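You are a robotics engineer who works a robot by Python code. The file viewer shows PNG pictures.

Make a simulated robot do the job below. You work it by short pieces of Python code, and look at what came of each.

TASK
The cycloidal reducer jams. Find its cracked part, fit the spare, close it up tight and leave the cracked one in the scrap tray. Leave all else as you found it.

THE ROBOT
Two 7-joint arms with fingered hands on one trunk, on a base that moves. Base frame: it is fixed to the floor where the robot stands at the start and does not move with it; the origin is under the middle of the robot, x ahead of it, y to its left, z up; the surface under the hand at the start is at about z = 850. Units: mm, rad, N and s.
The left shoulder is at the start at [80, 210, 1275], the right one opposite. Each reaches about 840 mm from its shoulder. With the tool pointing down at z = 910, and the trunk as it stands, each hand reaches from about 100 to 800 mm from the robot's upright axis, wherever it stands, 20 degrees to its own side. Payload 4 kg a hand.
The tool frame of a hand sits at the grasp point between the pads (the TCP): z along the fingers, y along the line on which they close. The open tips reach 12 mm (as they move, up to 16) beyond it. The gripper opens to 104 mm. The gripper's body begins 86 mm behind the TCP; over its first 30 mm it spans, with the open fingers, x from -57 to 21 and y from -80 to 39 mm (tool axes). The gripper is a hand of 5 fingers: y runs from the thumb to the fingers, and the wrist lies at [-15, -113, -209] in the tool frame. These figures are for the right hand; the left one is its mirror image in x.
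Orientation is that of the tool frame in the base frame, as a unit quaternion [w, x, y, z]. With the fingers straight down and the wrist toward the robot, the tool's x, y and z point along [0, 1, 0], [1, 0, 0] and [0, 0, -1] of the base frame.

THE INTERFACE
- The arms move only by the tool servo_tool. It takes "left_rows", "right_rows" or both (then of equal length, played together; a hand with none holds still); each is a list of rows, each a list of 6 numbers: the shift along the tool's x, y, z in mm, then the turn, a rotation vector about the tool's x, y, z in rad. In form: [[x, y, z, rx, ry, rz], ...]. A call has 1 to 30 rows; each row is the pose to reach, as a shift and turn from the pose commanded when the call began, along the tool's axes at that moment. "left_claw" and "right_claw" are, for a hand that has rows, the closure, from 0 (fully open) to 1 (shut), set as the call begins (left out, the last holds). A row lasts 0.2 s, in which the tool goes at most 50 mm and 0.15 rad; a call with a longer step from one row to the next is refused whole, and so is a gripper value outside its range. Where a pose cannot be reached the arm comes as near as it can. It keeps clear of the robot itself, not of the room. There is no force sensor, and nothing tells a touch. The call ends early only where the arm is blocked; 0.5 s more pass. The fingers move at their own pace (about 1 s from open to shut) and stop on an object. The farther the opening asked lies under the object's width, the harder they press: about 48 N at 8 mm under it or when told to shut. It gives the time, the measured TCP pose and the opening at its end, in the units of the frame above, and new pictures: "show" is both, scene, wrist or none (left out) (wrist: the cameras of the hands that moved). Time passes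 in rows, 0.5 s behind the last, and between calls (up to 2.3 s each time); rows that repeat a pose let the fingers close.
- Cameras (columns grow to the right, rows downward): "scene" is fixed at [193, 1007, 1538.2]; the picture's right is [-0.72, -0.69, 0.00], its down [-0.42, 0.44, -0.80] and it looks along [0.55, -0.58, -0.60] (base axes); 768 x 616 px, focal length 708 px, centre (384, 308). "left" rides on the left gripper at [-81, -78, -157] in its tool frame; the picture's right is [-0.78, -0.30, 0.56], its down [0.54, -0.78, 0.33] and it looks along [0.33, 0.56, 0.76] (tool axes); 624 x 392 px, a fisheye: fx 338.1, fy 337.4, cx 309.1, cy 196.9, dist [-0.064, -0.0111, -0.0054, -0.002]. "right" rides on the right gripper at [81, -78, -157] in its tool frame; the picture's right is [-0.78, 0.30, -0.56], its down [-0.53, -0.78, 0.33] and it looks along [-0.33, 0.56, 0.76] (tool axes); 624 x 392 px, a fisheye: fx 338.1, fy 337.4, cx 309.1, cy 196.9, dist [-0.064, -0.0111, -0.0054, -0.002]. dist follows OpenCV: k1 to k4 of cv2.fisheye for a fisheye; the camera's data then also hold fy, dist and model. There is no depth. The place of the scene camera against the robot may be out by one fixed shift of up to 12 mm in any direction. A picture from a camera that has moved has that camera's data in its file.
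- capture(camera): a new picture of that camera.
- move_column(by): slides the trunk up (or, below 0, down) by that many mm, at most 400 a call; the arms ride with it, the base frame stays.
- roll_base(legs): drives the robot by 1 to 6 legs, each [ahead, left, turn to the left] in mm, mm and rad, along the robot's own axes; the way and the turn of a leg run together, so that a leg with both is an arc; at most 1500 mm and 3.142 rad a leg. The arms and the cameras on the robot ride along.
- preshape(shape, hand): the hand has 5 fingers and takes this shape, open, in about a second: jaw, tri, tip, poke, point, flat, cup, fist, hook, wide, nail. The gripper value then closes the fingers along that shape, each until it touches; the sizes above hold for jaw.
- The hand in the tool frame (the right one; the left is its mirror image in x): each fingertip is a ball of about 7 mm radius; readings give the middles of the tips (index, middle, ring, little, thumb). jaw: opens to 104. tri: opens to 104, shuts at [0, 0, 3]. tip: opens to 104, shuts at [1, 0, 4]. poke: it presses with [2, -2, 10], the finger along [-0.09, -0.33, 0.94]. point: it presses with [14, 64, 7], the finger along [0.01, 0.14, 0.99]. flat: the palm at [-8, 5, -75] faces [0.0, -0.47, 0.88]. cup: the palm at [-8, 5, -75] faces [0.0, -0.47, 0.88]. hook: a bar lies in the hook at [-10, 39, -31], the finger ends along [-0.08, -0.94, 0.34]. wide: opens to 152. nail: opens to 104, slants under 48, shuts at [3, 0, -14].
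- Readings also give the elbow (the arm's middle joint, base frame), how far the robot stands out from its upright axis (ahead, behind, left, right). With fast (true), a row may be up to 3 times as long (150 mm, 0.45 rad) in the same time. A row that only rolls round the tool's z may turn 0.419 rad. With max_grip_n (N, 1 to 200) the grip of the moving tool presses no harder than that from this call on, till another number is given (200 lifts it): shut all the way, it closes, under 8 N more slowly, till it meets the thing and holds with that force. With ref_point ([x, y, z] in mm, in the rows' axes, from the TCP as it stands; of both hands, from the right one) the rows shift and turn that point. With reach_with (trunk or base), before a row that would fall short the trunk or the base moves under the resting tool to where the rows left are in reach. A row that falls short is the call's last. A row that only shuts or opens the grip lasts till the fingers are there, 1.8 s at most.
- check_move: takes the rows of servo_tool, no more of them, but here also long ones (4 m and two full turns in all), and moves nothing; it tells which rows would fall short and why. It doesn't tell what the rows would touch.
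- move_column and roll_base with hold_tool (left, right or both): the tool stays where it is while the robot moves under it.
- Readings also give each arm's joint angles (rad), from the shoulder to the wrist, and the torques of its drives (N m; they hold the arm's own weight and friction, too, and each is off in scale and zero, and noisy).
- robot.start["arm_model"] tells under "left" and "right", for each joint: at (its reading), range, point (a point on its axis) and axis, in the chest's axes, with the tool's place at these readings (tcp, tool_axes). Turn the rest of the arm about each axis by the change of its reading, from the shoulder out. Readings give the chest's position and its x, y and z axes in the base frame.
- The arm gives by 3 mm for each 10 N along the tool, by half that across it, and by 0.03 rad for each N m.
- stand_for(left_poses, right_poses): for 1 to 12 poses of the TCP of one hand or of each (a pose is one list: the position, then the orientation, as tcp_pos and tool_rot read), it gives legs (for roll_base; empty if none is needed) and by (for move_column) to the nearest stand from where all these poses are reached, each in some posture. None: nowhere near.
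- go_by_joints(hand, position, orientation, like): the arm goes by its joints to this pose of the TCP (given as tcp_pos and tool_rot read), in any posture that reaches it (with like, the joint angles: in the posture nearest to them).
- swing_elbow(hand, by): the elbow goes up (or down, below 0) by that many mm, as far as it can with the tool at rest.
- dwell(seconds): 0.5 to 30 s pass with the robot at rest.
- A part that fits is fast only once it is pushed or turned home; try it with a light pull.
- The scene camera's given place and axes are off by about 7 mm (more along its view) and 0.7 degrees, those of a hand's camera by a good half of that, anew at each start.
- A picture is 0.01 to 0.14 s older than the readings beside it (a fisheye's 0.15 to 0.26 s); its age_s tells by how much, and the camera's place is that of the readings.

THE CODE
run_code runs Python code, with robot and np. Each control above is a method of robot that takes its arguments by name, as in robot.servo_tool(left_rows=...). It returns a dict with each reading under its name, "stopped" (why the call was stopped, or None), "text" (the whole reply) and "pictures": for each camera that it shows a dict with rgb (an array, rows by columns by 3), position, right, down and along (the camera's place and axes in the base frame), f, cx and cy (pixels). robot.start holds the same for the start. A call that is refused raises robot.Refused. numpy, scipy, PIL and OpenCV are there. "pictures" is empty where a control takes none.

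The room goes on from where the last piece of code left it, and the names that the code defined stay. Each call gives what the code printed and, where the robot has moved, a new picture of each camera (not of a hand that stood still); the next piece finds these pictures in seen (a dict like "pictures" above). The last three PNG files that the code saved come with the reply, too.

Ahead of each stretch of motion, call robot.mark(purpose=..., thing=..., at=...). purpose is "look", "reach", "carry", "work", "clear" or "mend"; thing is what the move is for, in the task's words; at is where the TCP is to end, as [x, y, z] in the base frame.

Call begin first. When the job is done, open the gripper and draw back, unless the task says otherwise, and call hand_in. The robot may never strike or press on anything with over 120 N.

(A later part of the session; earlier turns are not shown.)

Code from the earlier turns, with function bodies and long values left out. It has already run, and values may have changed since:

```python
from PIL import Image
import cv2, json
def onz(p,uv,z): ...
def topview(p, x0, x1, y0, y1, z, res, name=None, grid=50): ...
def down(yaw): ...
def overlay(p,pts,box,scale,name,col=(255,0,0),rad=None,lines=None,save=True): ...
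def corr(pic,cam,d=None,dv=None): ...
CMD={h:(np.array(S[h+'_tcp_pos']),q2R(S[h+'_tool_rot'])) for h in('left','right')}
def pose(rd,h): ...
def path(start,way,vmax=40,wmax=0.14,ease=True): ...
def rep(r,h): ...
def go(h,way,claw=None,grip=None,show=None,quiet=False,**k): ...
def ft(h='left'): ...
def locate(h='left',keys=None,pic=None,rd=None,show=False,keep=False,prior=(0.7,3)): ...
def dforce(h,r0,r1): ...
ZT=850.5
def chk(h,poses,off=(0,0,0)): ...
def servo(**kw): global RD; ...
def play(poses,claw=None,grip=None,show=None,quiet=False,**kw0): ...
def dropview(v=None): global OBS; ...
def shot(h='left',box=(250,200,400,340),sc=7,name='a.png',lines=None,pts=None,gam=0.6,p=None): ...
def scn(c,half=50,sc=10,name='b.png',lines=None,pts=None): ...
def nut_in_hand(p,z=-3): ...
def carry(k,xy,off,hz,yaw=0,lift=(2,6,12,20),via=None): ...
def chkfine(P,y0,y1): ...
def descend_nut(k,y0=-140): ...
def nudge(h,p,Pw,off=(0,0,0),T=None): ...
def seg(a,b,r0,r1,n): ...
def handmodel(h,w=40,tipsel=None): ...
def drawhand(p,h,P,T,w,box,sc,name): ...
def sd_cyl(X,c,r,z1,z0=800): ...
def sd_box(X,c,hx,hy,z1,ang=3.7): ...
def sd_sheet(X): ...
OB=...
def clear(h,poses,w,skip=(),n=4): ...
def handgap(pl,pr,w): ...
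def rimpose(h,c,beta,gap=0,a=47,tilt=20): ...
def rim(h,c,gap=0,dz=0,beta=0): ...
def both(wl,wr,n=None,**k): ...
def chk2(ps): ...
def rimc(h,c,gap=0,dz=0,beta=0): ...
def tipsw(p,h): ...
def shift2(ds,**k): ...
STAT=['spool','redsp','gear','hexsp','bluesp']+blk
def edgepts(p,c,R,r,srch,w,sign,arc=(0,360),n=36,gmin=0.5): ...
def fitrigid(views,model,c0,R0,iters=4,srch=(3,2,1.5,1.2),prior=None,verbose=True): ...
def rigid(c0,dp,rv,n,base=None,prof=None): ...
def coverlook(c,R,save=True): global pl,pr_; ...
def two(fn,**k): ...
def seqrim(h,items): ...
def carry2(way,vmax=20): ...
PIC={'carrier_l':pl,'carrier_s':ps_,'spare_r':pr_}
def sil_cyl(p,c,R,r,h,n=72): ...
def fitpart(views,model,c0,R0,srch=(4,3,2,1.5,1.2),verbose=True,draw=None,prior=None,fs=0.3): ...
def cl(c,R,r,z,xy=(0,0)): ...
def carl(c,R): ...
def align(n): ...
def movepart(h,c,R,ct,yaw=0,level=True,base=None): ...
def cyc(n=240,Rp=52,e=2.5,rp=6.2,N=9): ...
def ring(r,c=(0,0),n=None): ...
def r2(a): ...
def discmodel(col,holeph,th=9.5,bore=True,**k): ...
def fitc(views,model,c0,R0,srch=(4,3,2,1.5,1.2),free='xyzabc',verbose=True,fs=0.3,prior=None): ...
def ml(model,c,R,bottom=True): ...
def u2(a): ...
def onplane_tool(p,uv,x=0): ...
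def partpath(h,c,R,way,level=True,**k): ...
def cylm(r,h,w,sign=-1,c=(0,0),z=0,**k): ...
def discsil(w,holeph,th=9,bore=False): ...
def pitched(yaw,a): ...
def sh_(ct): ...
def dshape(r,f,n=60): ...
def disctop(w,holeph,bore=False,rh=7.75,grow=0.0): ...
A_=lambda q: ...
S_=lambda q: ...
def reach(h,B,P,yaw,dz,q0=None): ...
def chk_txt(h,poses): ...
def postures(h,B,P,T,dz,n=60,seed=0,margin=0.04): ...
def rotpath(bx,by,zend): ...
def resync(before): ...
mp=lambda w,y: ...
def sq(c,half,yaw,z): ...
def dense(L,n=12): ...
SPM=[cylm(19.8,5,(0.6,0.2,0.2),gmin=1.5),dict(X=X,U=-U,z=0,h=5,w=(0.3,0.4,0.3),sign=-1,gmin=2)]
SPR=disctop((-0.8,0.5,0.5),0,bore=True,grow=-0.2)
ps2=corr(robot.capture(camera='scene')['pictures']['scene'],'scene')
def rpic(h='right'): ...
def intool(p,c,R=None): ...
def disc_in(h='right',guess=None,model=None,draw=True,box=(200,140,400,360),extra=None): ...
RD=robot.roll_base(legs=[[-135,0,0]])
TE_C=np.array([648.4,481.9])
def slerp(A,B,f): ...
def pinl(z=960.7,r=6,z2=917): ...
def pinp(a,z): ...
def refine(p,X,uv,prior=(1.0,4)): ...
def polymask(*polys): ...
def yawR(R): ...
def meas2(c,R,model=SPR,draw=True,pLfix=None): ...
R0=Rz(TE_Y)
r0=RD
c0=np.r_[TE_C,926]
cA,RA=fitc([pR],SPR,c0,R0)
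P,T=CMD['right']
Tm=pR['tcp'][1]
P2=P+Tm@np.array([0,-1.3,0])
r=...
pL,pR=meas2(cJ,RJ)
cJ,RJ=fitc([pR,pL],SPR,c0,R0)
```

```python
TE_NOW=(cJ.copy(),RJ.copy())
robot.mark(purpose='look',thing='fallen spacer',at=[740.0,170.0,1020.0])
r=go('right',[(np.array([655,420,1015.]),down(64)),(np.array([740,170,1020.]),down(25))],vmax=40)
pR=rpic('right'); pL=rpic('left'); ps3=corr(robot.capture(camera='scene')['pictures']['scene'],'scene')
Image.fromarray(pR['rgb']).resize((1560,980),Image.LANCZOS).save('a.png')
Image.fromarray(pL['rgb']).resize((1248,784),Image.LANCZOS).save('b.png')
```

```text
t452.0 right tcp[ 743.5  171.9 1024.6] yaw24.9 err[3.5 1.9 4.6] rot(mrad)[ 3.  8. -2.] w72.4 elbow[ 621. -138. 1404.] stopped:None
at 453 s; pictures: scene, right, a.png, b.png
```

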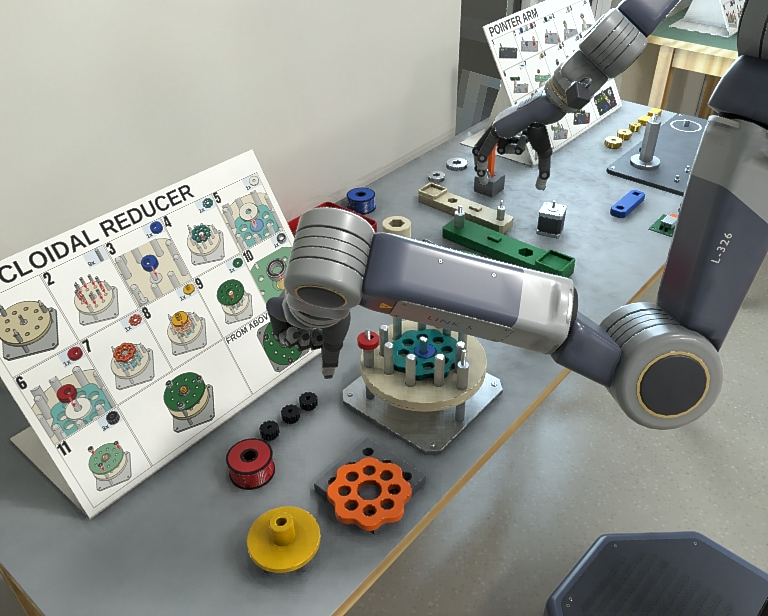

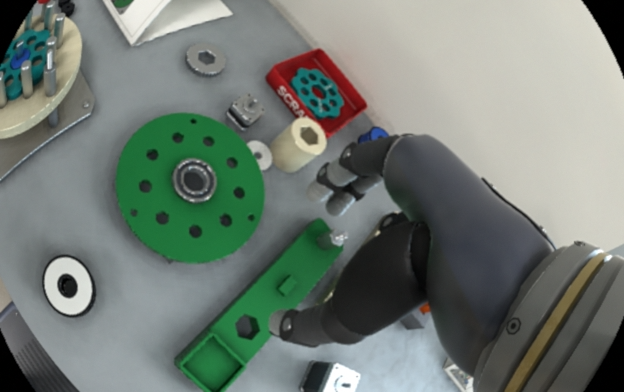

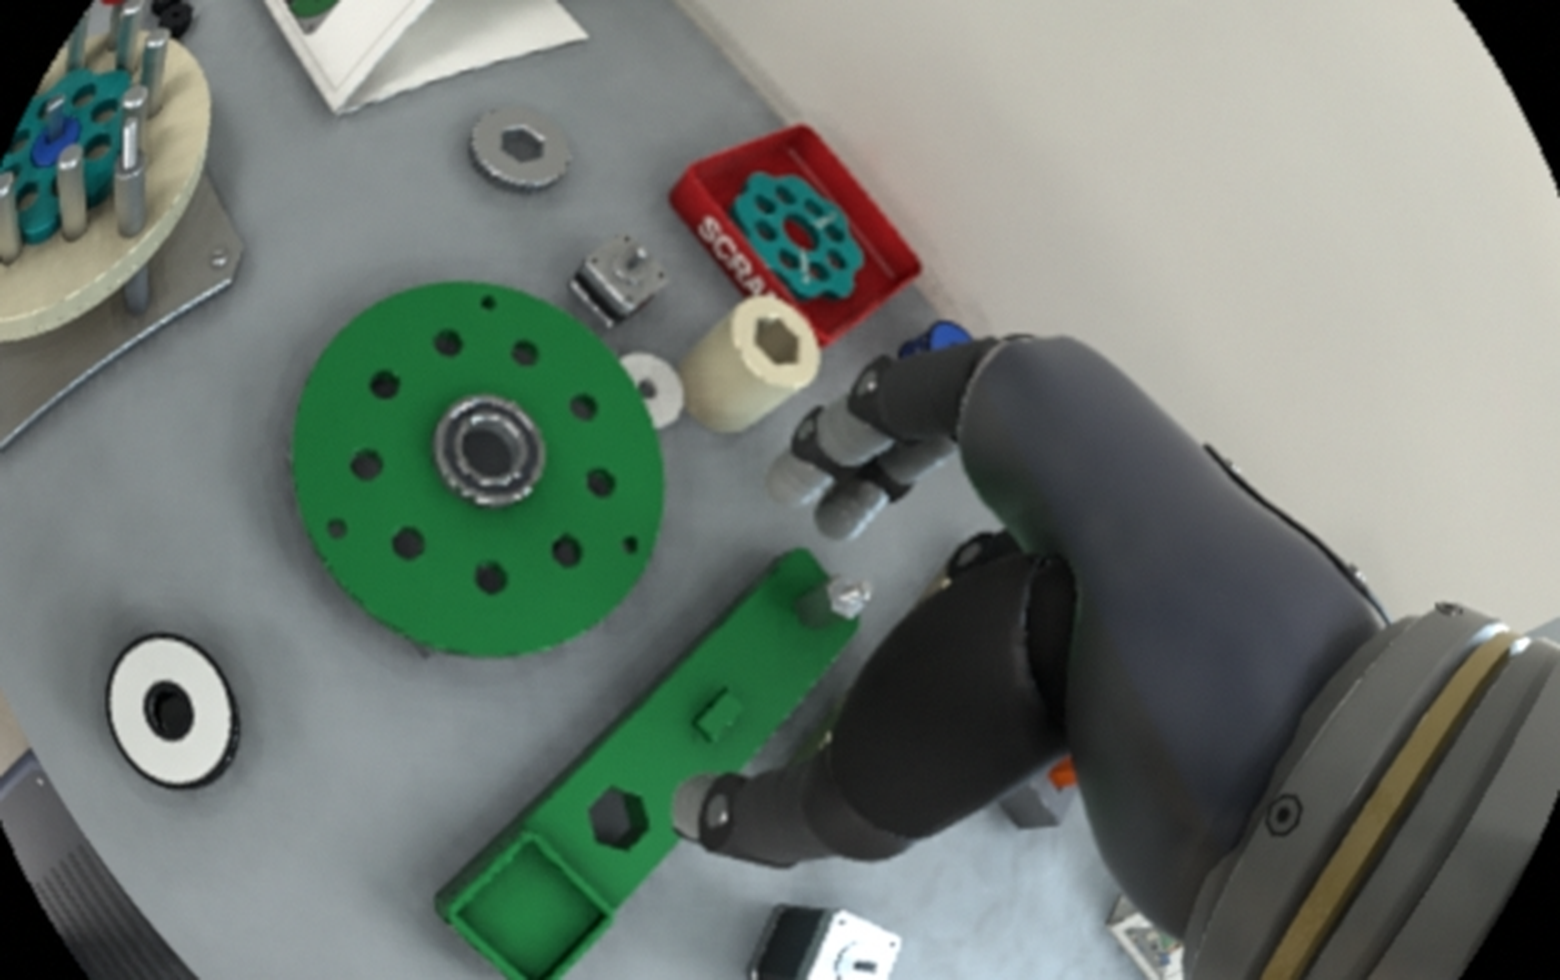

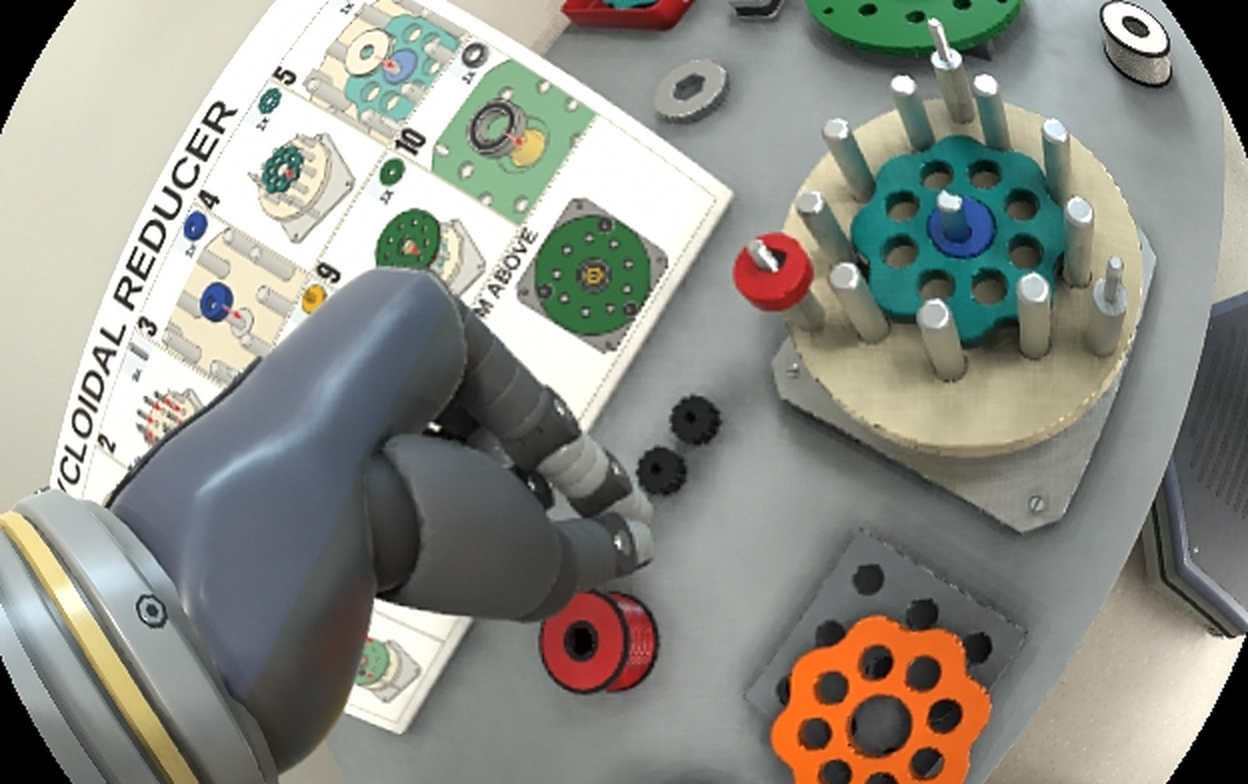

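```python
pR=locate('right',keys=STAT,show=True)
print(onz(pR,np.array([[258.5,155.5]]),ZT+5))
print(SPM); 
topview(pR,820,980,190,370,ZT+5,0.17,'a.png',grid=20)
overlay(pR,None,(215,85,335,195),10,'b.png')
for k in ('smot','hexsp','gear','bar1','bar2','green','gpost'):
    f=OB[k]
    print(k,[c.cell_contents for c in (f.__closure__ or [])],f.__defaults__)
```

```text
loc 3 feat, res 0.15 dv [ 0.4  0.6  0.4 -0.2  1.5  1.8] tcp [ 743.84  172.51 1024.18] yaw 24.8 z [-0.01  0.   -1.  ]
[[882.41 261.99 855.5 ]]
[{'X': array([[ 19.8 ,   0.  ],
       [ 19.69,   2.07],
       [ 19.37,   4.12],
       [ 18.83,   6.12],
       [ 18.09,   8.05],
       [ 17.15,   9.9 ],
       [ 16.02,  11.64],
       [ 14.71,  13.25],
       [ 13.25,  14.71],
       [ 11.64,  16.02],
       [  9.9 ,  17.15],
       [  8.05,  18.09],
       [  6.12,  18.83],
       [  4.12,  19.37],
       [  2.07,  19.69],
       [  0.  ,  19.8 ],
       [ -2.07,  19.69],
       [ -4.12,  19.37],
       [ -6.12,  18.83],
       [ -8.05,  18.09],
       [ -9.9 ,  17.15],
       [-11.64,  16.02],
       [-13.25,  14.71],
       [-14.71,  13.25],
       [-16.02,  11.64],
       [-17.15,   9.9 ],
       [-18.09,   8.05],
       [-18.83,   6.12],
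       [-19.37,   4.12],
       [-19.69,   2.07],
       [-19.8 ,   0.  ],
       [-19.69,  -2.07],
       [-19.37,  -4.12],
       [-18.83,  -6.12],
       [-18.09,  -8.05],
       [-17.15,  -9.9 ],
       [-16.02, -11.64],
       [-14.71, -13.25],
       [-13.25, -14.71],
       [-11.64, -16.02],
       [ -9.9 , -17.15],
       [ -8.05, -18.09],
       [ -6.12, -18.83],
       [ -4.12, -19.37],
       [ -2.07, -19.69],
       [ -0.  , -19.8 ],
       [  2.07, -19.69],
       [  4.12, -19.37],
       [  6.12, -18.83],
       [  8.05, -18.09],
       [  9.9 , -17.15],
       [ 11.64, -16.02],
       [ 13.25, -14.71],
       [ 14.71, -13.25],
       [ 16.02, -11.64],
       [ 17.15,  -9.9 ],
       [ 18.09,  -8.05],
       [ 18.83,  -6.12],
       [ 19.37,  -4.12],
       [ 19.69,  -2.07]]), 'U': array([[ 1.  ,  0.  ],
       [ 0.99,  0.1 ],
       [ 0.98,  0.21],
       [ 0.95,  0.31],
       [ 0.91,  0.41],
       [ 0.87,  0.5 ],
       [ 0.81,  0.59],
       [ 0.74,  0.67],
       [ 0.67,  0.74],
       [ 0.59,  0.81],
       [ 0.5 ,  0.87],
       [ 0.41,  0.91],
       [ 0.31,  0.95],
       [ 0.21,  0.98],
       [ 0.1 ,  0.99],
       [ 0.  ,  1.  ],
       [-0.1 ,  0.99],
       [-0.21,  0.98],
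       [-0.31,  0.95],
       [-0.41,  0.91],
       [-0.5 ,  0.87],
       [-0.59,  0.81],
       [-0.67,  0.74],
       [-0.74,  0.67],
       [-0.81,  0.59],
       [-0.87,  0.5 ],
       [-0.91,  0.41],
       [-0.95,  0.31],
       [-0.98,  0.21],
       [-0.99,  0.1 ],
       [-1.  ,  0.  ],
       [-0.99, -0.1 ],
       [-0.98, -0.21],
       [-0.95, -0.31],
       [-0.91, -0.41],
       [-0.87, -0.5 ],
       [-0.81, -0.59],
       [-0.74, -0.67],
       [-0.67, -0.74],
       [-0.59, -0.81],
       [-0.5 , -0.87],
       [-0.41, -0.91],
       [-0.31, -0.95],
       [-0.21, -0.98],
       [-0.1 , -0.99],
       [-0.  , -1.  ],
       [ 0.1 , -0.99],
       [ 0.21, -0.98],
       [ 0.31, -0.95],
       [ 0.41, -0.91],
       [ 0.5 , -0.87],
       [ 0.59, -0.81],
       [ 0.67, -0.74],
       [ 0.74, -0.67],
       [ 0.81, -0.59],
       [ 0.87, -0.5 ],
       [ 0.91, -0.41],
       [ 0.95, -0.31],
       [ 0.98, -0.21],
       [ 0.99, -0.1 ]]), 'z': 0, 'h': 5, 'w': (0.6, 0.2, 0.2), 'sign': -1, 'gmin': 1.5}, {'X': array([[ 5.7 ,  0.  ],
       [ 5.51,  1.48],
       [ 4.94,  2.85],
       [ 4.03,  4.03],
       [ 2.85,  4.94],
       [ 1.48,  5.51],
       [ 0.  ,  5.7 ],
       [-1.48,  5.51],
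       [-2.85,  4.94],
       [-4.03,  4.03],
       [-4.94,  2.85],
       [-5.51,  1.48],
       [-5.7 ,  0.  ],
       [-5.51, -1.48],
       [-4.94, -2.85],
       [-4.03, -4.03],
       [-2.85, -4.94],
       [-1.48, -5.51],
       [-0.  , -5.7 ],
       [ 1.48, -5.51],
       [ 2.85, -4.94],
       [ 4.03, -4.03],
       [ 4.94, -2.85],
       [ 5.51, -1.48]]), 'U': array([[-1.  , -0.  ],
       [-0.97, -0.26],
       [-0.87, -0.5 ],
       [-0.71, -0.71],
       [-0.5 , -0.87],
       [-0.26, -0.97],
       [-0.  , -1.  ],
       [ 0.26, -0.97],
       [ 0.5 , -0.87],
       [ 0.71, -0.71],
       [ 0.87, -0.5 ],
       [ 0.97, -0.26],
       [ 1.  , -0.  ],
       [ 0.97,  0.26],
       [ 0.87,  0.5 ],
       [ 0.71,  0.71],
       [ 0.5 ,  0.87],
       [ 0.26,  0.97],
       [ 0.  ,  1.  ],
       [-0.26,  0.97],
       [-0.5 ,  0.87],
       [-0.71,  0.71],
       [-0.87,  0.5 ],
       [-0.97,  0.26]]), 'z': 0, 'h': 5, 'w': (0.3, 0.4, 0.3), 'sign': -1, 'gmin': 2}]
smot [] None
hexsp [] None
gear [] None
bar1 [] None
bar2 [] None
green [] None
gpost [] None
at 455 s; pictures: a.png, b.png
```

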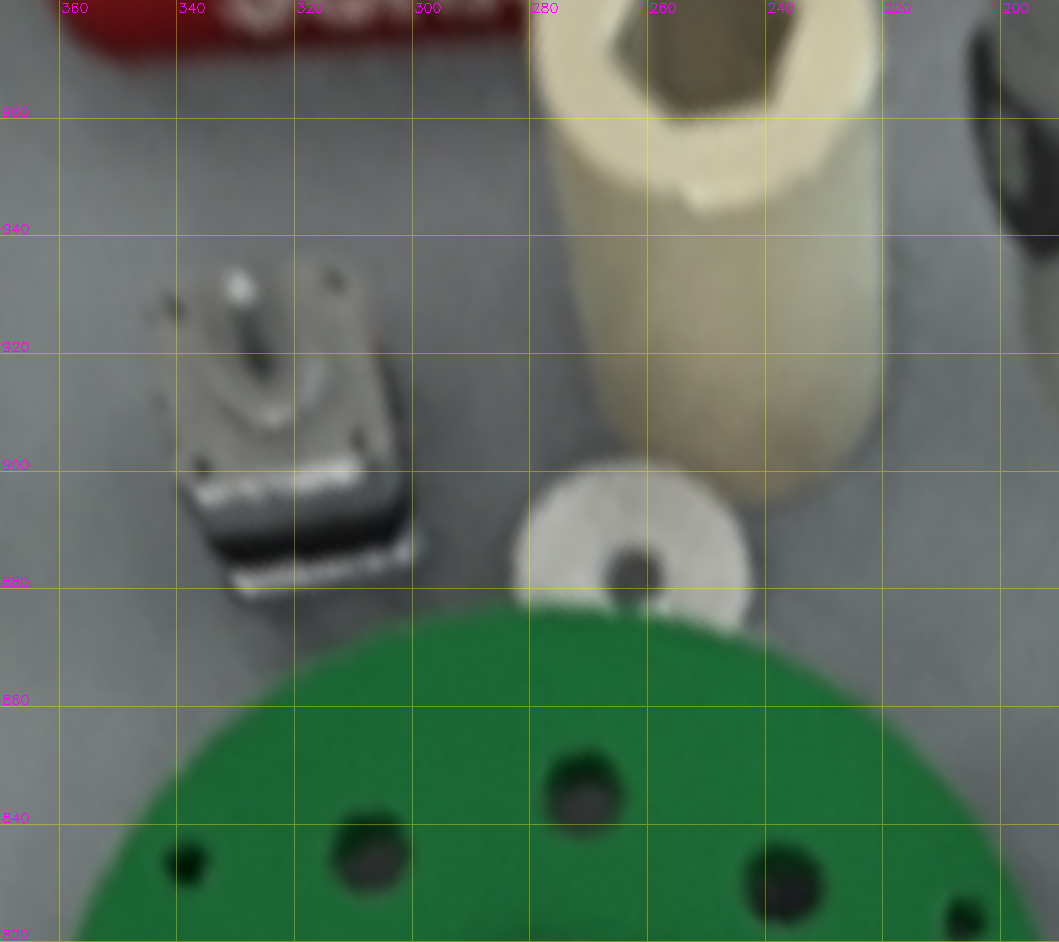

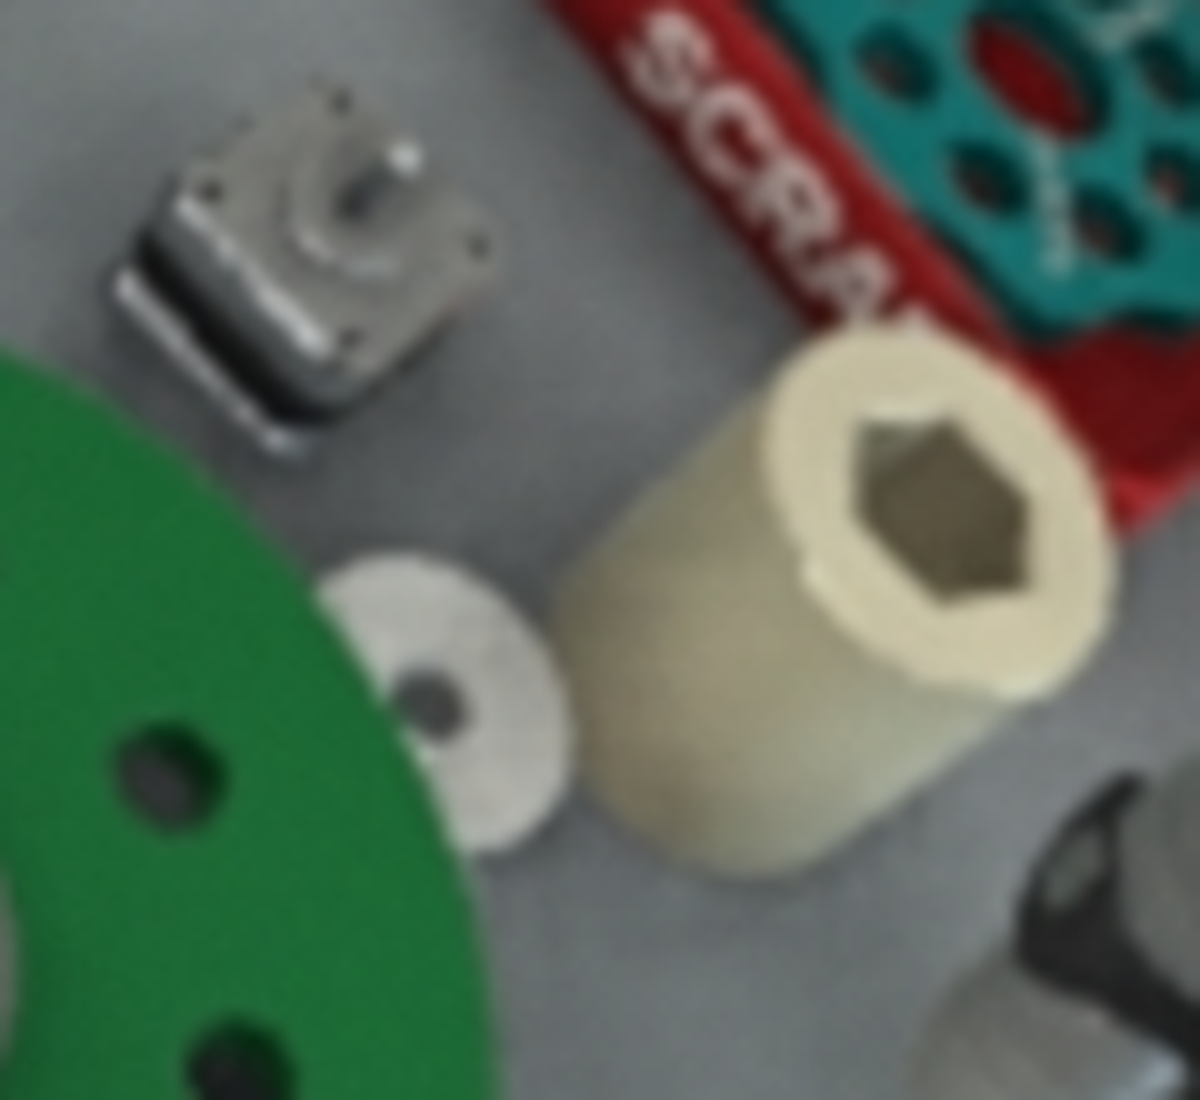

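```python
pR['mask']=lambda u: np.linalg.norm(onz(pR,np.array([u]),872.4)[0,:2]-[783,271.6])<85
cS,RS=fitc([pR],SPM,[882.4,262,855.5],np.eye(3),free='xy',srch=(2,1.5,1.2))
a=topview(pR,700,1000,60,360,ZT+2,0.4,grid=25)
b=topview(ps2,700,1000,60,360,ZT+2,0.4,grid=25)
# obstacle model outlines
xs=np.arange(1000,700,-0.4); ys=np.arange(360,60,-0.4); Y,X=np.meshgrid(ys,xs)
for k in ('bar1','bar2','green','gpost','hexsp','smot','cream'):
    m=(OB[k](np.c_[X.ravel(),Y.ravel(),np.full(X.size,856. if k!='gpost' else 880.)])<=0).reshape(X.shape).astype(np.uint8)
    zt=[z for z in np.arange(851,990,1.) if (OB[k](np.c_[X[::5,::5].ravel(),Y[::5,::5].ravel(),np.full(X[::5,::5].size,z)])<=0).any()]
    print(k,(X[m>0].min(),X[m>0].max(),Y[m>0].min(),Y[m>0].max()) if m.any() else None,zt[-1] if zt else None)
    for im in(a,b): cv2.drawContours(im,cv2.findContours(m,cv2.RETR_EXTERNAL,cv2.CHAIN_APPROX_NONE)[0],-1,(255,0,0),1)
Image.fromarray(np.hstack([a,b])).save('a.png')
print(list(PIC.keys()))
```

```text
part [881.98 262.82 855.5 ] yaw 0.00 tilt [0. 0.] res 0.06 n 38
bar1 (np.float64(710.0000000000165), np.float64(830.0000000000097), np.float64(308.40000000000293), np.float64(326.00000000000193)) 862.0
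bar2 (np.float64(716.0000000000161), np.float64(836.0000000000093), np.float64(218.40000000000805), np.float64(236.00000000000705)) 862.0
green (np.float64(700.400000000017), np.float64(898.4000000000058), np.float64(93.60000000001514), np.float64(161.60000000001128)) 873.0
gpost (np.float64(864.4000000000077), np.float64(883.6000000000066), np.float64(123.20000000001346), np.float64(142.80000000001235)) 913.0
hexsp (np.float64(897.2000000000058), np.float64(948.8000000000029), np.float64(218.80000000000803), np.float64(270.4000000000051)) 905.0
smot (np.float64(874.0000000000072), np.float64(921.6000000000045), np.float64(294.00000000000375), np.float64(341.60000000000105)) 893.0
cream None None
['carrier_l', 'carrier_s', 'spare_r', 'car_grip_l', 'car_grip_s', 'car_lift_l', 'car_lift_s', 'car_hover_l', 'car_park_l', 'orange_s', 'orange_l', 'orange_s2', 'or_park_l', 'cam_l', 'cam_s', 'cam_grip_l', 'cam_lift_l', 'cam_air_l', 'sp_l', 'sp_s', 'empty_s', 'sp_grip_l']
at 455 s; pictures: a.png
```

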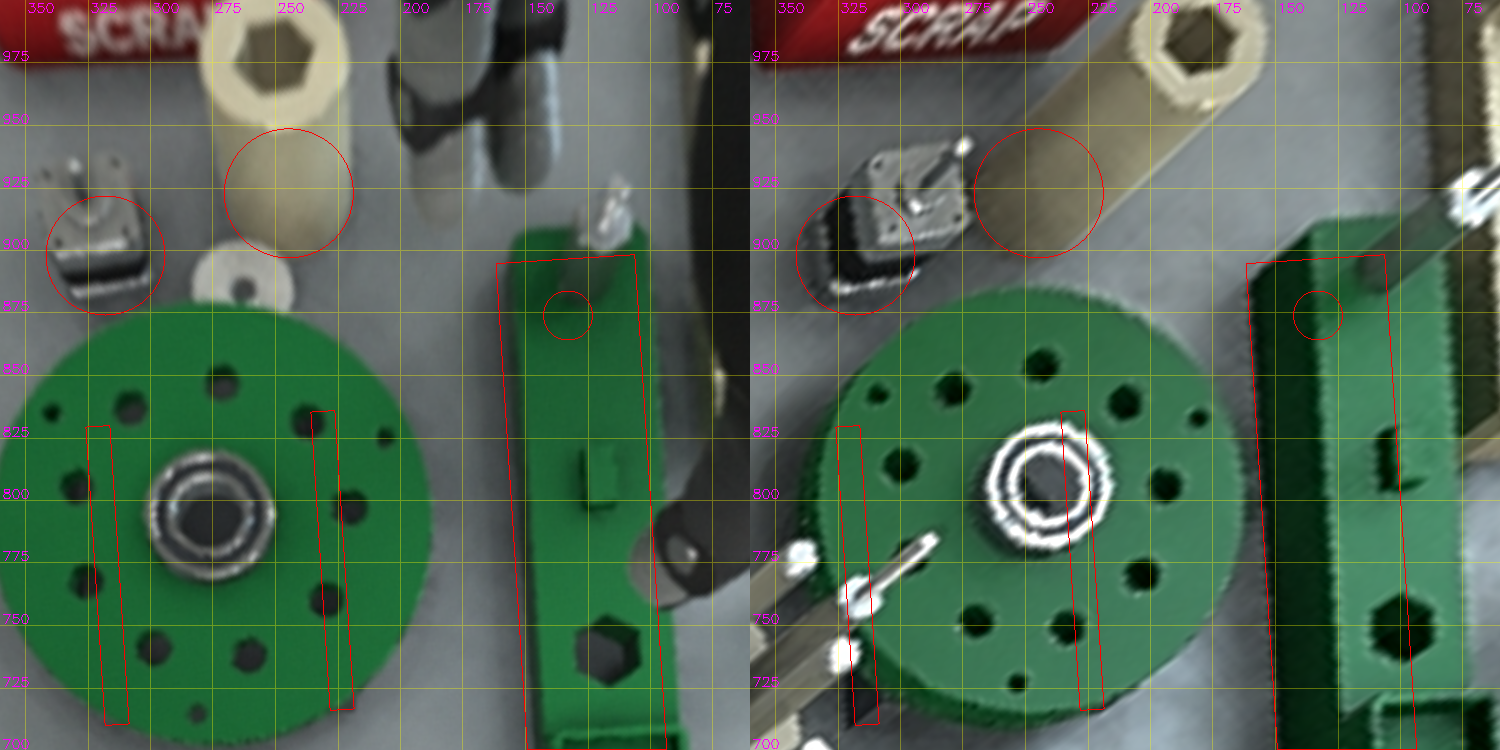

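```python
robot.mark(purpose='mend',thing='fallen spacer',at=[820.0,250.0,870.0])
RD=robot.preshape(shape='point',hand='right')
ft('right'); rep(RD,'right')
pR=rpic('right')
scn(pose(RD,'right')[0]+[0,0,30],half=70,sc=8,name='b.png')
Image.fromarray(pR['rgb']).resize((1248,784),Image.LANCZOS).save('a.png')
```

```text
[[13.6, 65.1, -1.5], [-9.9, -8.8, -51.8], [-24.2, -10.6, -59.2], [-37.8, -9.8, -61.7], [17.8, 32.6, -27.5]] q [0.284, 1.621, -2.164, 1.682, 0.747, -0.744, 1.51] tau [0.33, 11.88, 3.86, 0.18, -0.53, -0.01, -0.02]
t456.5 right tcp[ 743.3  171.9 1024.8] yaw24.8 err[3.3 1.9 4.8] rot(mrad)[ 3.  5. -4.] w0.2 elbow[ 621. -138. 1404.] stopped:None
at 457 s; pictures: scene, right, b.png, a.png
```

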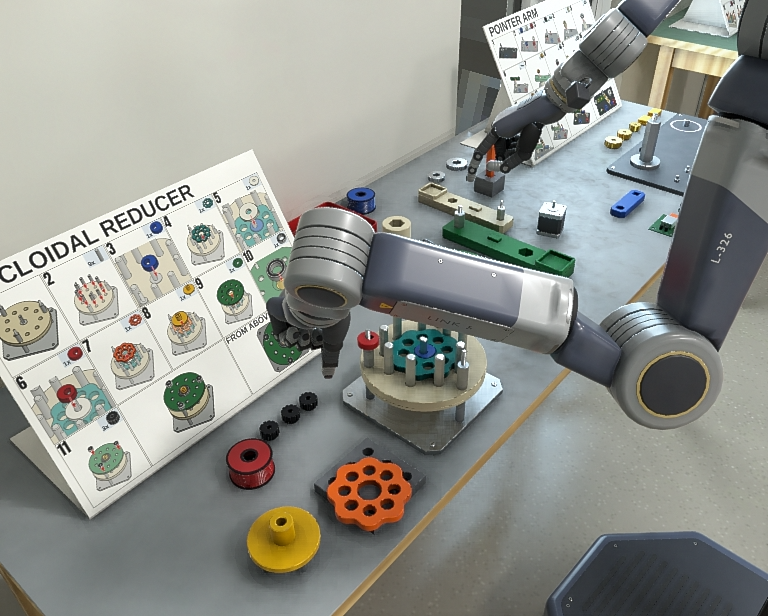

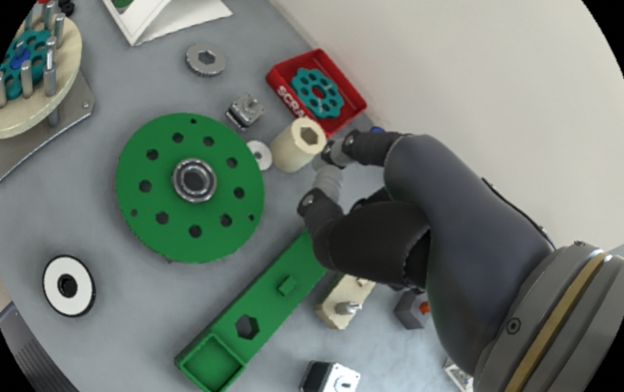

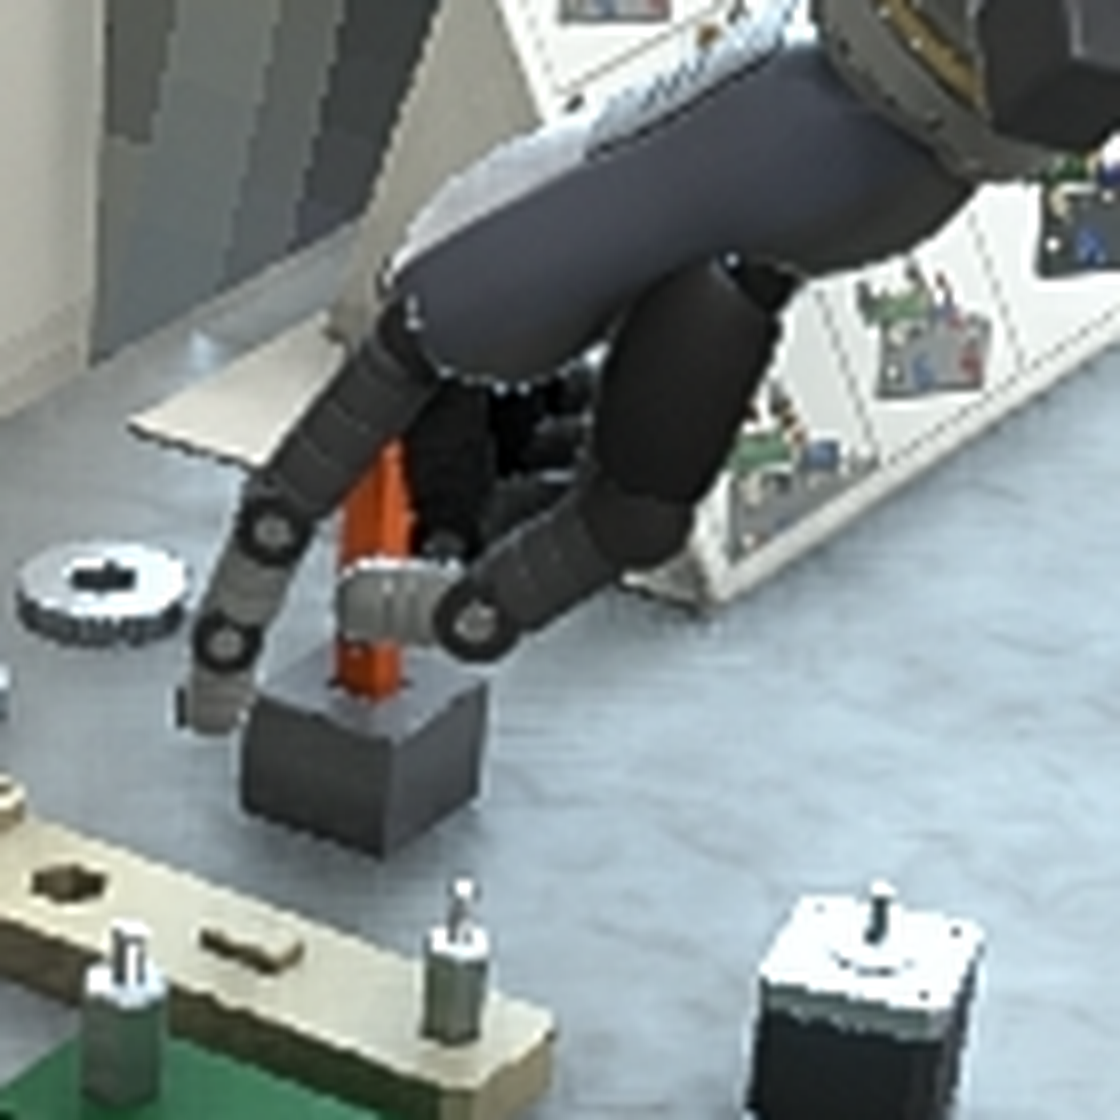

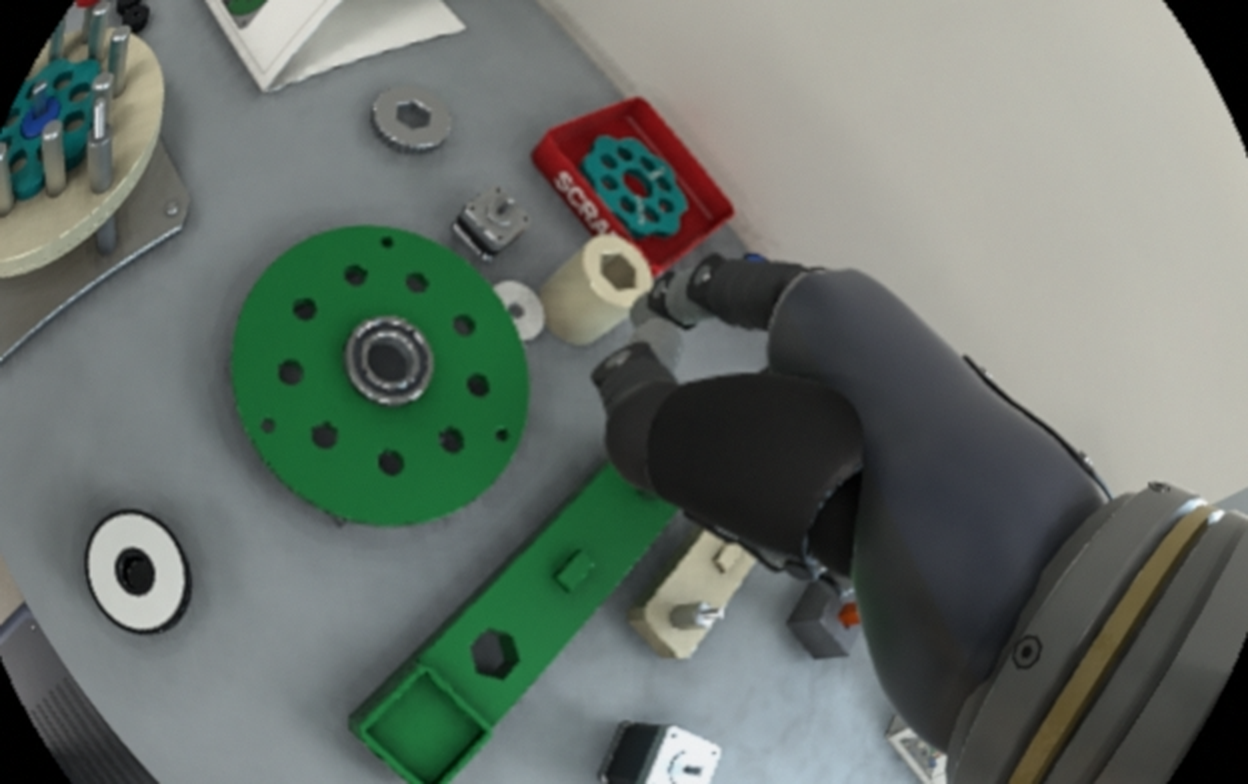

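```python
TP=np.array([14,64.3,7.])
def pointmodel():
    M=[(-15,-113,-209,52),(-15,-90,-179,40),(-15,-72,-153,39),(81,-80,-160,24)]
    for x in(5,-15,-38): M+=seg((x*0.7-4,-35,-118),(x,22,-92),24,16,4)
    M+=seg((9,28,-86),(12,53,-51),11,10,4)+seg((12,53,-51),(13,61,-24),10,8.5,3)+seg((13,61,-24),(13.6,65,-1.5),8.5,7.5,3)
    M+=seg((5,-35,-100),(14,-22,-48),19,13,4)+seg((14,-22,-48),(16,5,-24),12,11,3)+seg((16,5,-24),(17.8,32.6,-27.5),10,9,3)
    for x,dz in((-11,0),(-28,-3),(-45,-10)): M+=seg((x,28,-86),(x,32,-38+dz),11,10,3)+seg((x,32,-38+dz),(x+3,8,-36+dz),10,9,2)+seg((x+3,8,-36+dz),(x+5,-8,-56),8,8,2)
    return np.array(M)
def clearM(M,poses,skip=('nutA','nutB','nutC','hub','cover'),n=5):
    best={}
    for P,T in poses:
        X=P+M[:,:3]@T.T
        for k,f in OB.items():
            if k in skip: continue
            d=f(X)-M[:,3]; i=d.argmin()
            if k not in best or d[i]<best[k][0]: best[k]=(round(float(d[i]),1),M[i,:3].round(0).tolist())
    return sorted(best.items(),key=lambda kv:kv[1][0])[:n]
def cylsd(c,r,z0,z1):
    def f(X):
        a=np.hypot(X[:,0]-c[0],X[:,1]-c[1])-r; b=np.maximum(X[:,2]-z1,z0-X[:,2])
        return np.where((a<0)&(b<0),np.maximum(a,b),np.hypot(np.maximum(a,0),np.maximum(b,0)))
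    return f
OB['pcover']=cylsd((783,271.6),82.8,863,872.4); OB['pbear']=cylsd((783,271.6),22,863,880)
print(pitched(0,10)[:,2],pitched(0,10)[:,1])
sg=1 if pitched(0,10)[0,2]<0 else -1   # sign that points the fingers back toward the robot
def tp(xy,z,yaw,pb=12):
    T=pitched(yaw,sg*pb); return (np.r_[xy,z]-T@TP,T)
DRAG=[((882,262.8),0),((879,254),-2),((877,243),-5),((878,228),-10),((884,212),-15),((893,198),-19),((903,188),-22)]
dp=[tp(xy,853.5,y) for xy,y in DRAG]
PM=pointmodel()
for q in dp: print(clearM(PM,[q],skip=('nutA','nutB','nutC','hub','cover','table'),n=4))
app=path(CMD['right'],[tp((870,255),930,3),tp((882,262.8),905,0),tp((882,262.8),872,0)],vmax=32)
print(len(app),clearM(PM,app)); print(chk_txt('right',app+dp))
```

```text
[-0.17  0.   -0.98] [ 0.98  0.   -0.17]
[('hexsp', (6.9, [13.0, 61.0, -24.0])), ('pcover', (11.5, [13.0, 63.0, -13.0])), ('pbear', (19.5, [16.0, 5.0, -24.0])), ('smot', (25.1, [13.0, 61.0, -24.0]))]
[('hexsp', (7.0, [13.0, 61.0, -24.0])), ('pcover', (9.7, [13.0, 63.0, -13.0])), ('pbear', (18.5, [16.0, 5.0, -24.0])), ('bar2', (29.3, [16.0, 5.0, -24.0]))]
[('hexsp', (8.3, [13.0, 61.0, -24.0])), ('pcover', (10.4, [13.0, 63.0, -13.0])), ('pbear', (19.8, [16.0, 5.0, -24.0])), ('bar2', (25.5, [16.0, 5.0, -24.0]))]
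[('hexsp', (11.2, [13.0, 61.0, -24.0])), ('pcover', (12.4, [18.0, 33.0, -28.0])), ('bar2', (22.8, [16.0, 5.0, -24.0])), ('pbear', (26.0, [16.0, 5.0, -24.0]))]
[('pcover', (12.8, [16.0, 5.0, -24.0])), ('hexsp', (15.4, [13.0, 61.0, -24.0])), ('gpost', (16.8, [-45.0, 32.0, -48.0])), ('bar2', (22.7, [16.0, 5.0, -24.0]))]
[('gpost', (4.9, [-45.0, 32.0, -48.0])), ('pcover', (12.8, [16.0, 5.0, -24.0])), ('hexsp', (21.2, [12.0, 57.0, -38.0])), ('green', (24.6, [-28.0, 32.0, -41.0]))]
[('gpost', (-5.7, [-45.0, 32.0, -48.0])), ('pcover', (16.2, [16.0, 5.0, -24.0])), ('green', (18.4, [13.0, 63.0, -13.0])), ('hexsp', (25.0, [18.0, 33.0, -28.0]))]
7 [('hexsp', (6.9, [13.0, 61.0, -24.0])), ('pcover', (13.1, [14.0, 65.0, -2.0])), ('table', (22.2, [14.0, 65.0, -2.0])), ('smot', (25.4, [13.0, 63.0, -13.0])), ('pbear', (32.3, [16.0, 5.0, -24.0]))]
every row is in reach
at 459 s; pictures: scene
```

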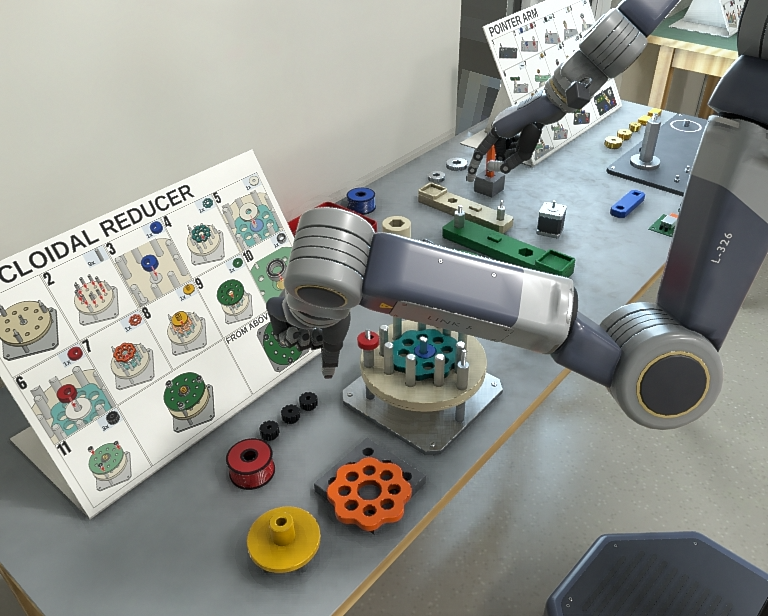

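```python
def nailmodel(w=48):
    y=w/2+6.5
    M=[(-15,-113,-209,52),(-15,-90,-179,40),(-15,-72,-153,39),(81,-80,-160,24)]
    for x in(5,-15,-38): M+=seg((x*0.7-4,-35,-118),(x,22,-92),24,16,4)
    M+=seg((9,28,-86),(4,y+30,-51),11,10,4)+seg((4,y+30,-51),(2,y+20,-25),10,8.5,3)+seg((2,y+20,-25),(2,y,-13),8.5,7.5,3)
    M+=seg((0,-40,-105),(0,-y-24,-60),19,13,4)+seg((0,-y-24,-60),(0,-y-24,-27),12,11,3)+seg((0,-y-24,-27),(1,-y-1,-13),10,8.5,3)
    for x,dz in((-11,0),(-28,-3),(-45,-10)): M+=seg((x,28,-86),(x,32,-38+dz),11,10,3)+seg((x,32,-38+dz),(x+3,8,-35+dz),10,9,2)+seg((x+3,8,-35+dz),(x+5,-7,-52+dz),8,8,2)
    return np.array(M)
NM=nailmodel(); SK=('nutA','nutB','nutC','hub','cover','table')
for xy in [(880,188),(890,190),(898,193),(905,193),(912,192),(905,186)]:
    a=max(((clearM(NM,[(np.r_[xy,847.],down(y))],SK,1)[0][1][0],y,clearM(NM,[(np.r_[xy,847.],down(y))],SK,1)[0][0]) for y in range(-40,50,5)))
    b=[(y,clearM(PM,[tp(xy,853.5,y,14)],SK,1)[0][1][0]) for y in(-25,-32,-40,-48)]
    print(xy,'pinch',a,'point',b, chk('right',[(np.r_[xy,880.],down(a[1])),(np.r_[xy,846.],down(a[1]))])[:150])
```

```text
(880, 188) pinch (-0.6, 15, 'gpost') point [(-25, 14.5), (-32, 14.5), (-40, 14.5), (-48, 14.5)] every row is in reach
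(890, 190) pinch (4.9, 10, 'gpost') point [(-25, 7.7), (-32, 14.6), (-40, 14.6), (-48, 14.8)] every row is in reach
(898, 193) pinch (9.4, 5, 'pcover') point [(-25, 2.4), (-32, 9.9), (-40, 15.5), (-48, 14.3)] every row is in reach
(905, 193) pinch (13.6, 5, 'pcover') point [(-25, -2.3), (-32, 5.1), (-40, 12.4), (-48, 9.2)] every row is in reach
(912, 192) pinch (16.6, 5, 'green') point [(-25, -6.1), (-32, 0.5), (-40, 8.6), (-48, 5.2)] right hand would fall short: row 2 (row 2: joint 4 at its end (1 is at the shoulder); short by 5.0 mm and 0.0 rad; the last pose is in reach with the 
(905, 186) pinch (11.1, 5, 'green') point [(-25, -7.0), (-32, 0.1), (-40, 8.5), (-48, 14.3)] every row is in reach
at 462 s; pictures: scene
```

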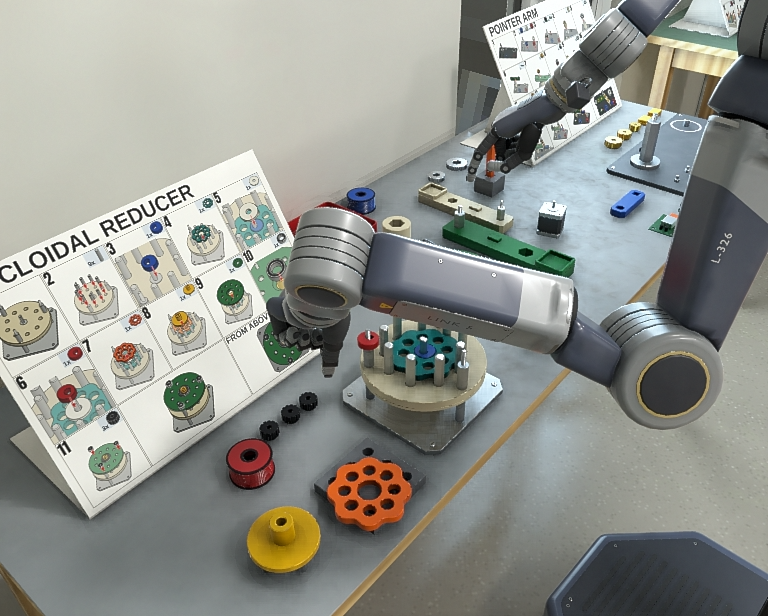

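```python
DRAG=[((882,262.8),-5),((879,254),-8),((877,243),-12),((878,228),-18),((883,213),-25),((890,201),-31),((898,192),-36)]
dp=[tp(xy,853.5,y,14) for xy,y in DRAG]
print(clearM(PM,dp,SK))
e0=np.array([3.0,1.5,3.0])
way=[tp((868,255),935,0,12),tp((881,263),905,-5,14),tp((882,262.8),870,-5,14)]
way=[(P-e0,T) for P,T in way]
app=path(CMD['right'],way,vmax=30)
print(len(app),clearM(PM,app)); print(chk_txt('right',app+[(P-e0,T) for P,T in dp]))
r=play({'right':app+[app[-1]]})
pR=locate('right',keys=STAT,show=True); P,T=pR['tcp']; print('tip',P+T@TP); ft('right')
overlay(pR,None,(260,100,400,230),8,'a.png',lines=ml(SPM,cS,RS))
```

```text
[('hexsp', (5.5, [12.0, 57.0, -38.0])), ('pcover', (10.1, [14.0, 65.0, -2.0])), ('gpost', (13.5, [-45.0, 32.0, -48.0])), ('green', (19.9, [13.0, 63.0, -13.0])), ('pbear', (20.2, [16.0, 5.0, -24.0]))]
8 [('hexsp', (8.0, [13.0, 61.0, -24.0])), ('pcover', (9.2, [14.0, 65.0, -2.0])), ('table', (17.1, [14.0, 65.0, -2.0])), ('smot', (27.8, [13.0, 61.0, -24.0])), ('pbear', (28.8, [16.0, 5.0, -24.0]))]
every row is in reach
t466.8 right tcp[821.  255.4 889.9] yaw-4.9 err[3.69 2.76 0.55] rot(mrad)[5. 1. 1.] w96.1 elbow[ 611.   33. 1283.] stopped:None
loc 2 feat, res 0.08 dv [ 0.8 -0.4  0.3  1.4  0.1 -2.6] tcp [820.56 256.26 889.68] yaw -4.7 z [-0.24  0.03 -0.97]
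tip [882.16 265.27 867.24]
[[13.9, 62.1, -0.2], [-9.8, -7.1, -56.4], [-24.2, -9.5, -62.8], [-37.3, -10.2, -66.4], [17.9, 30.9, -26.6]] q [-0.319, 1.199, -2.012, 0.529, 1.319, -0.841, 1.236] tau [1.05, 15.65, 0.95, -0.27, -0.41, 0.24, 0.07]
at 467 s; pictures: scene, right, a.png
```

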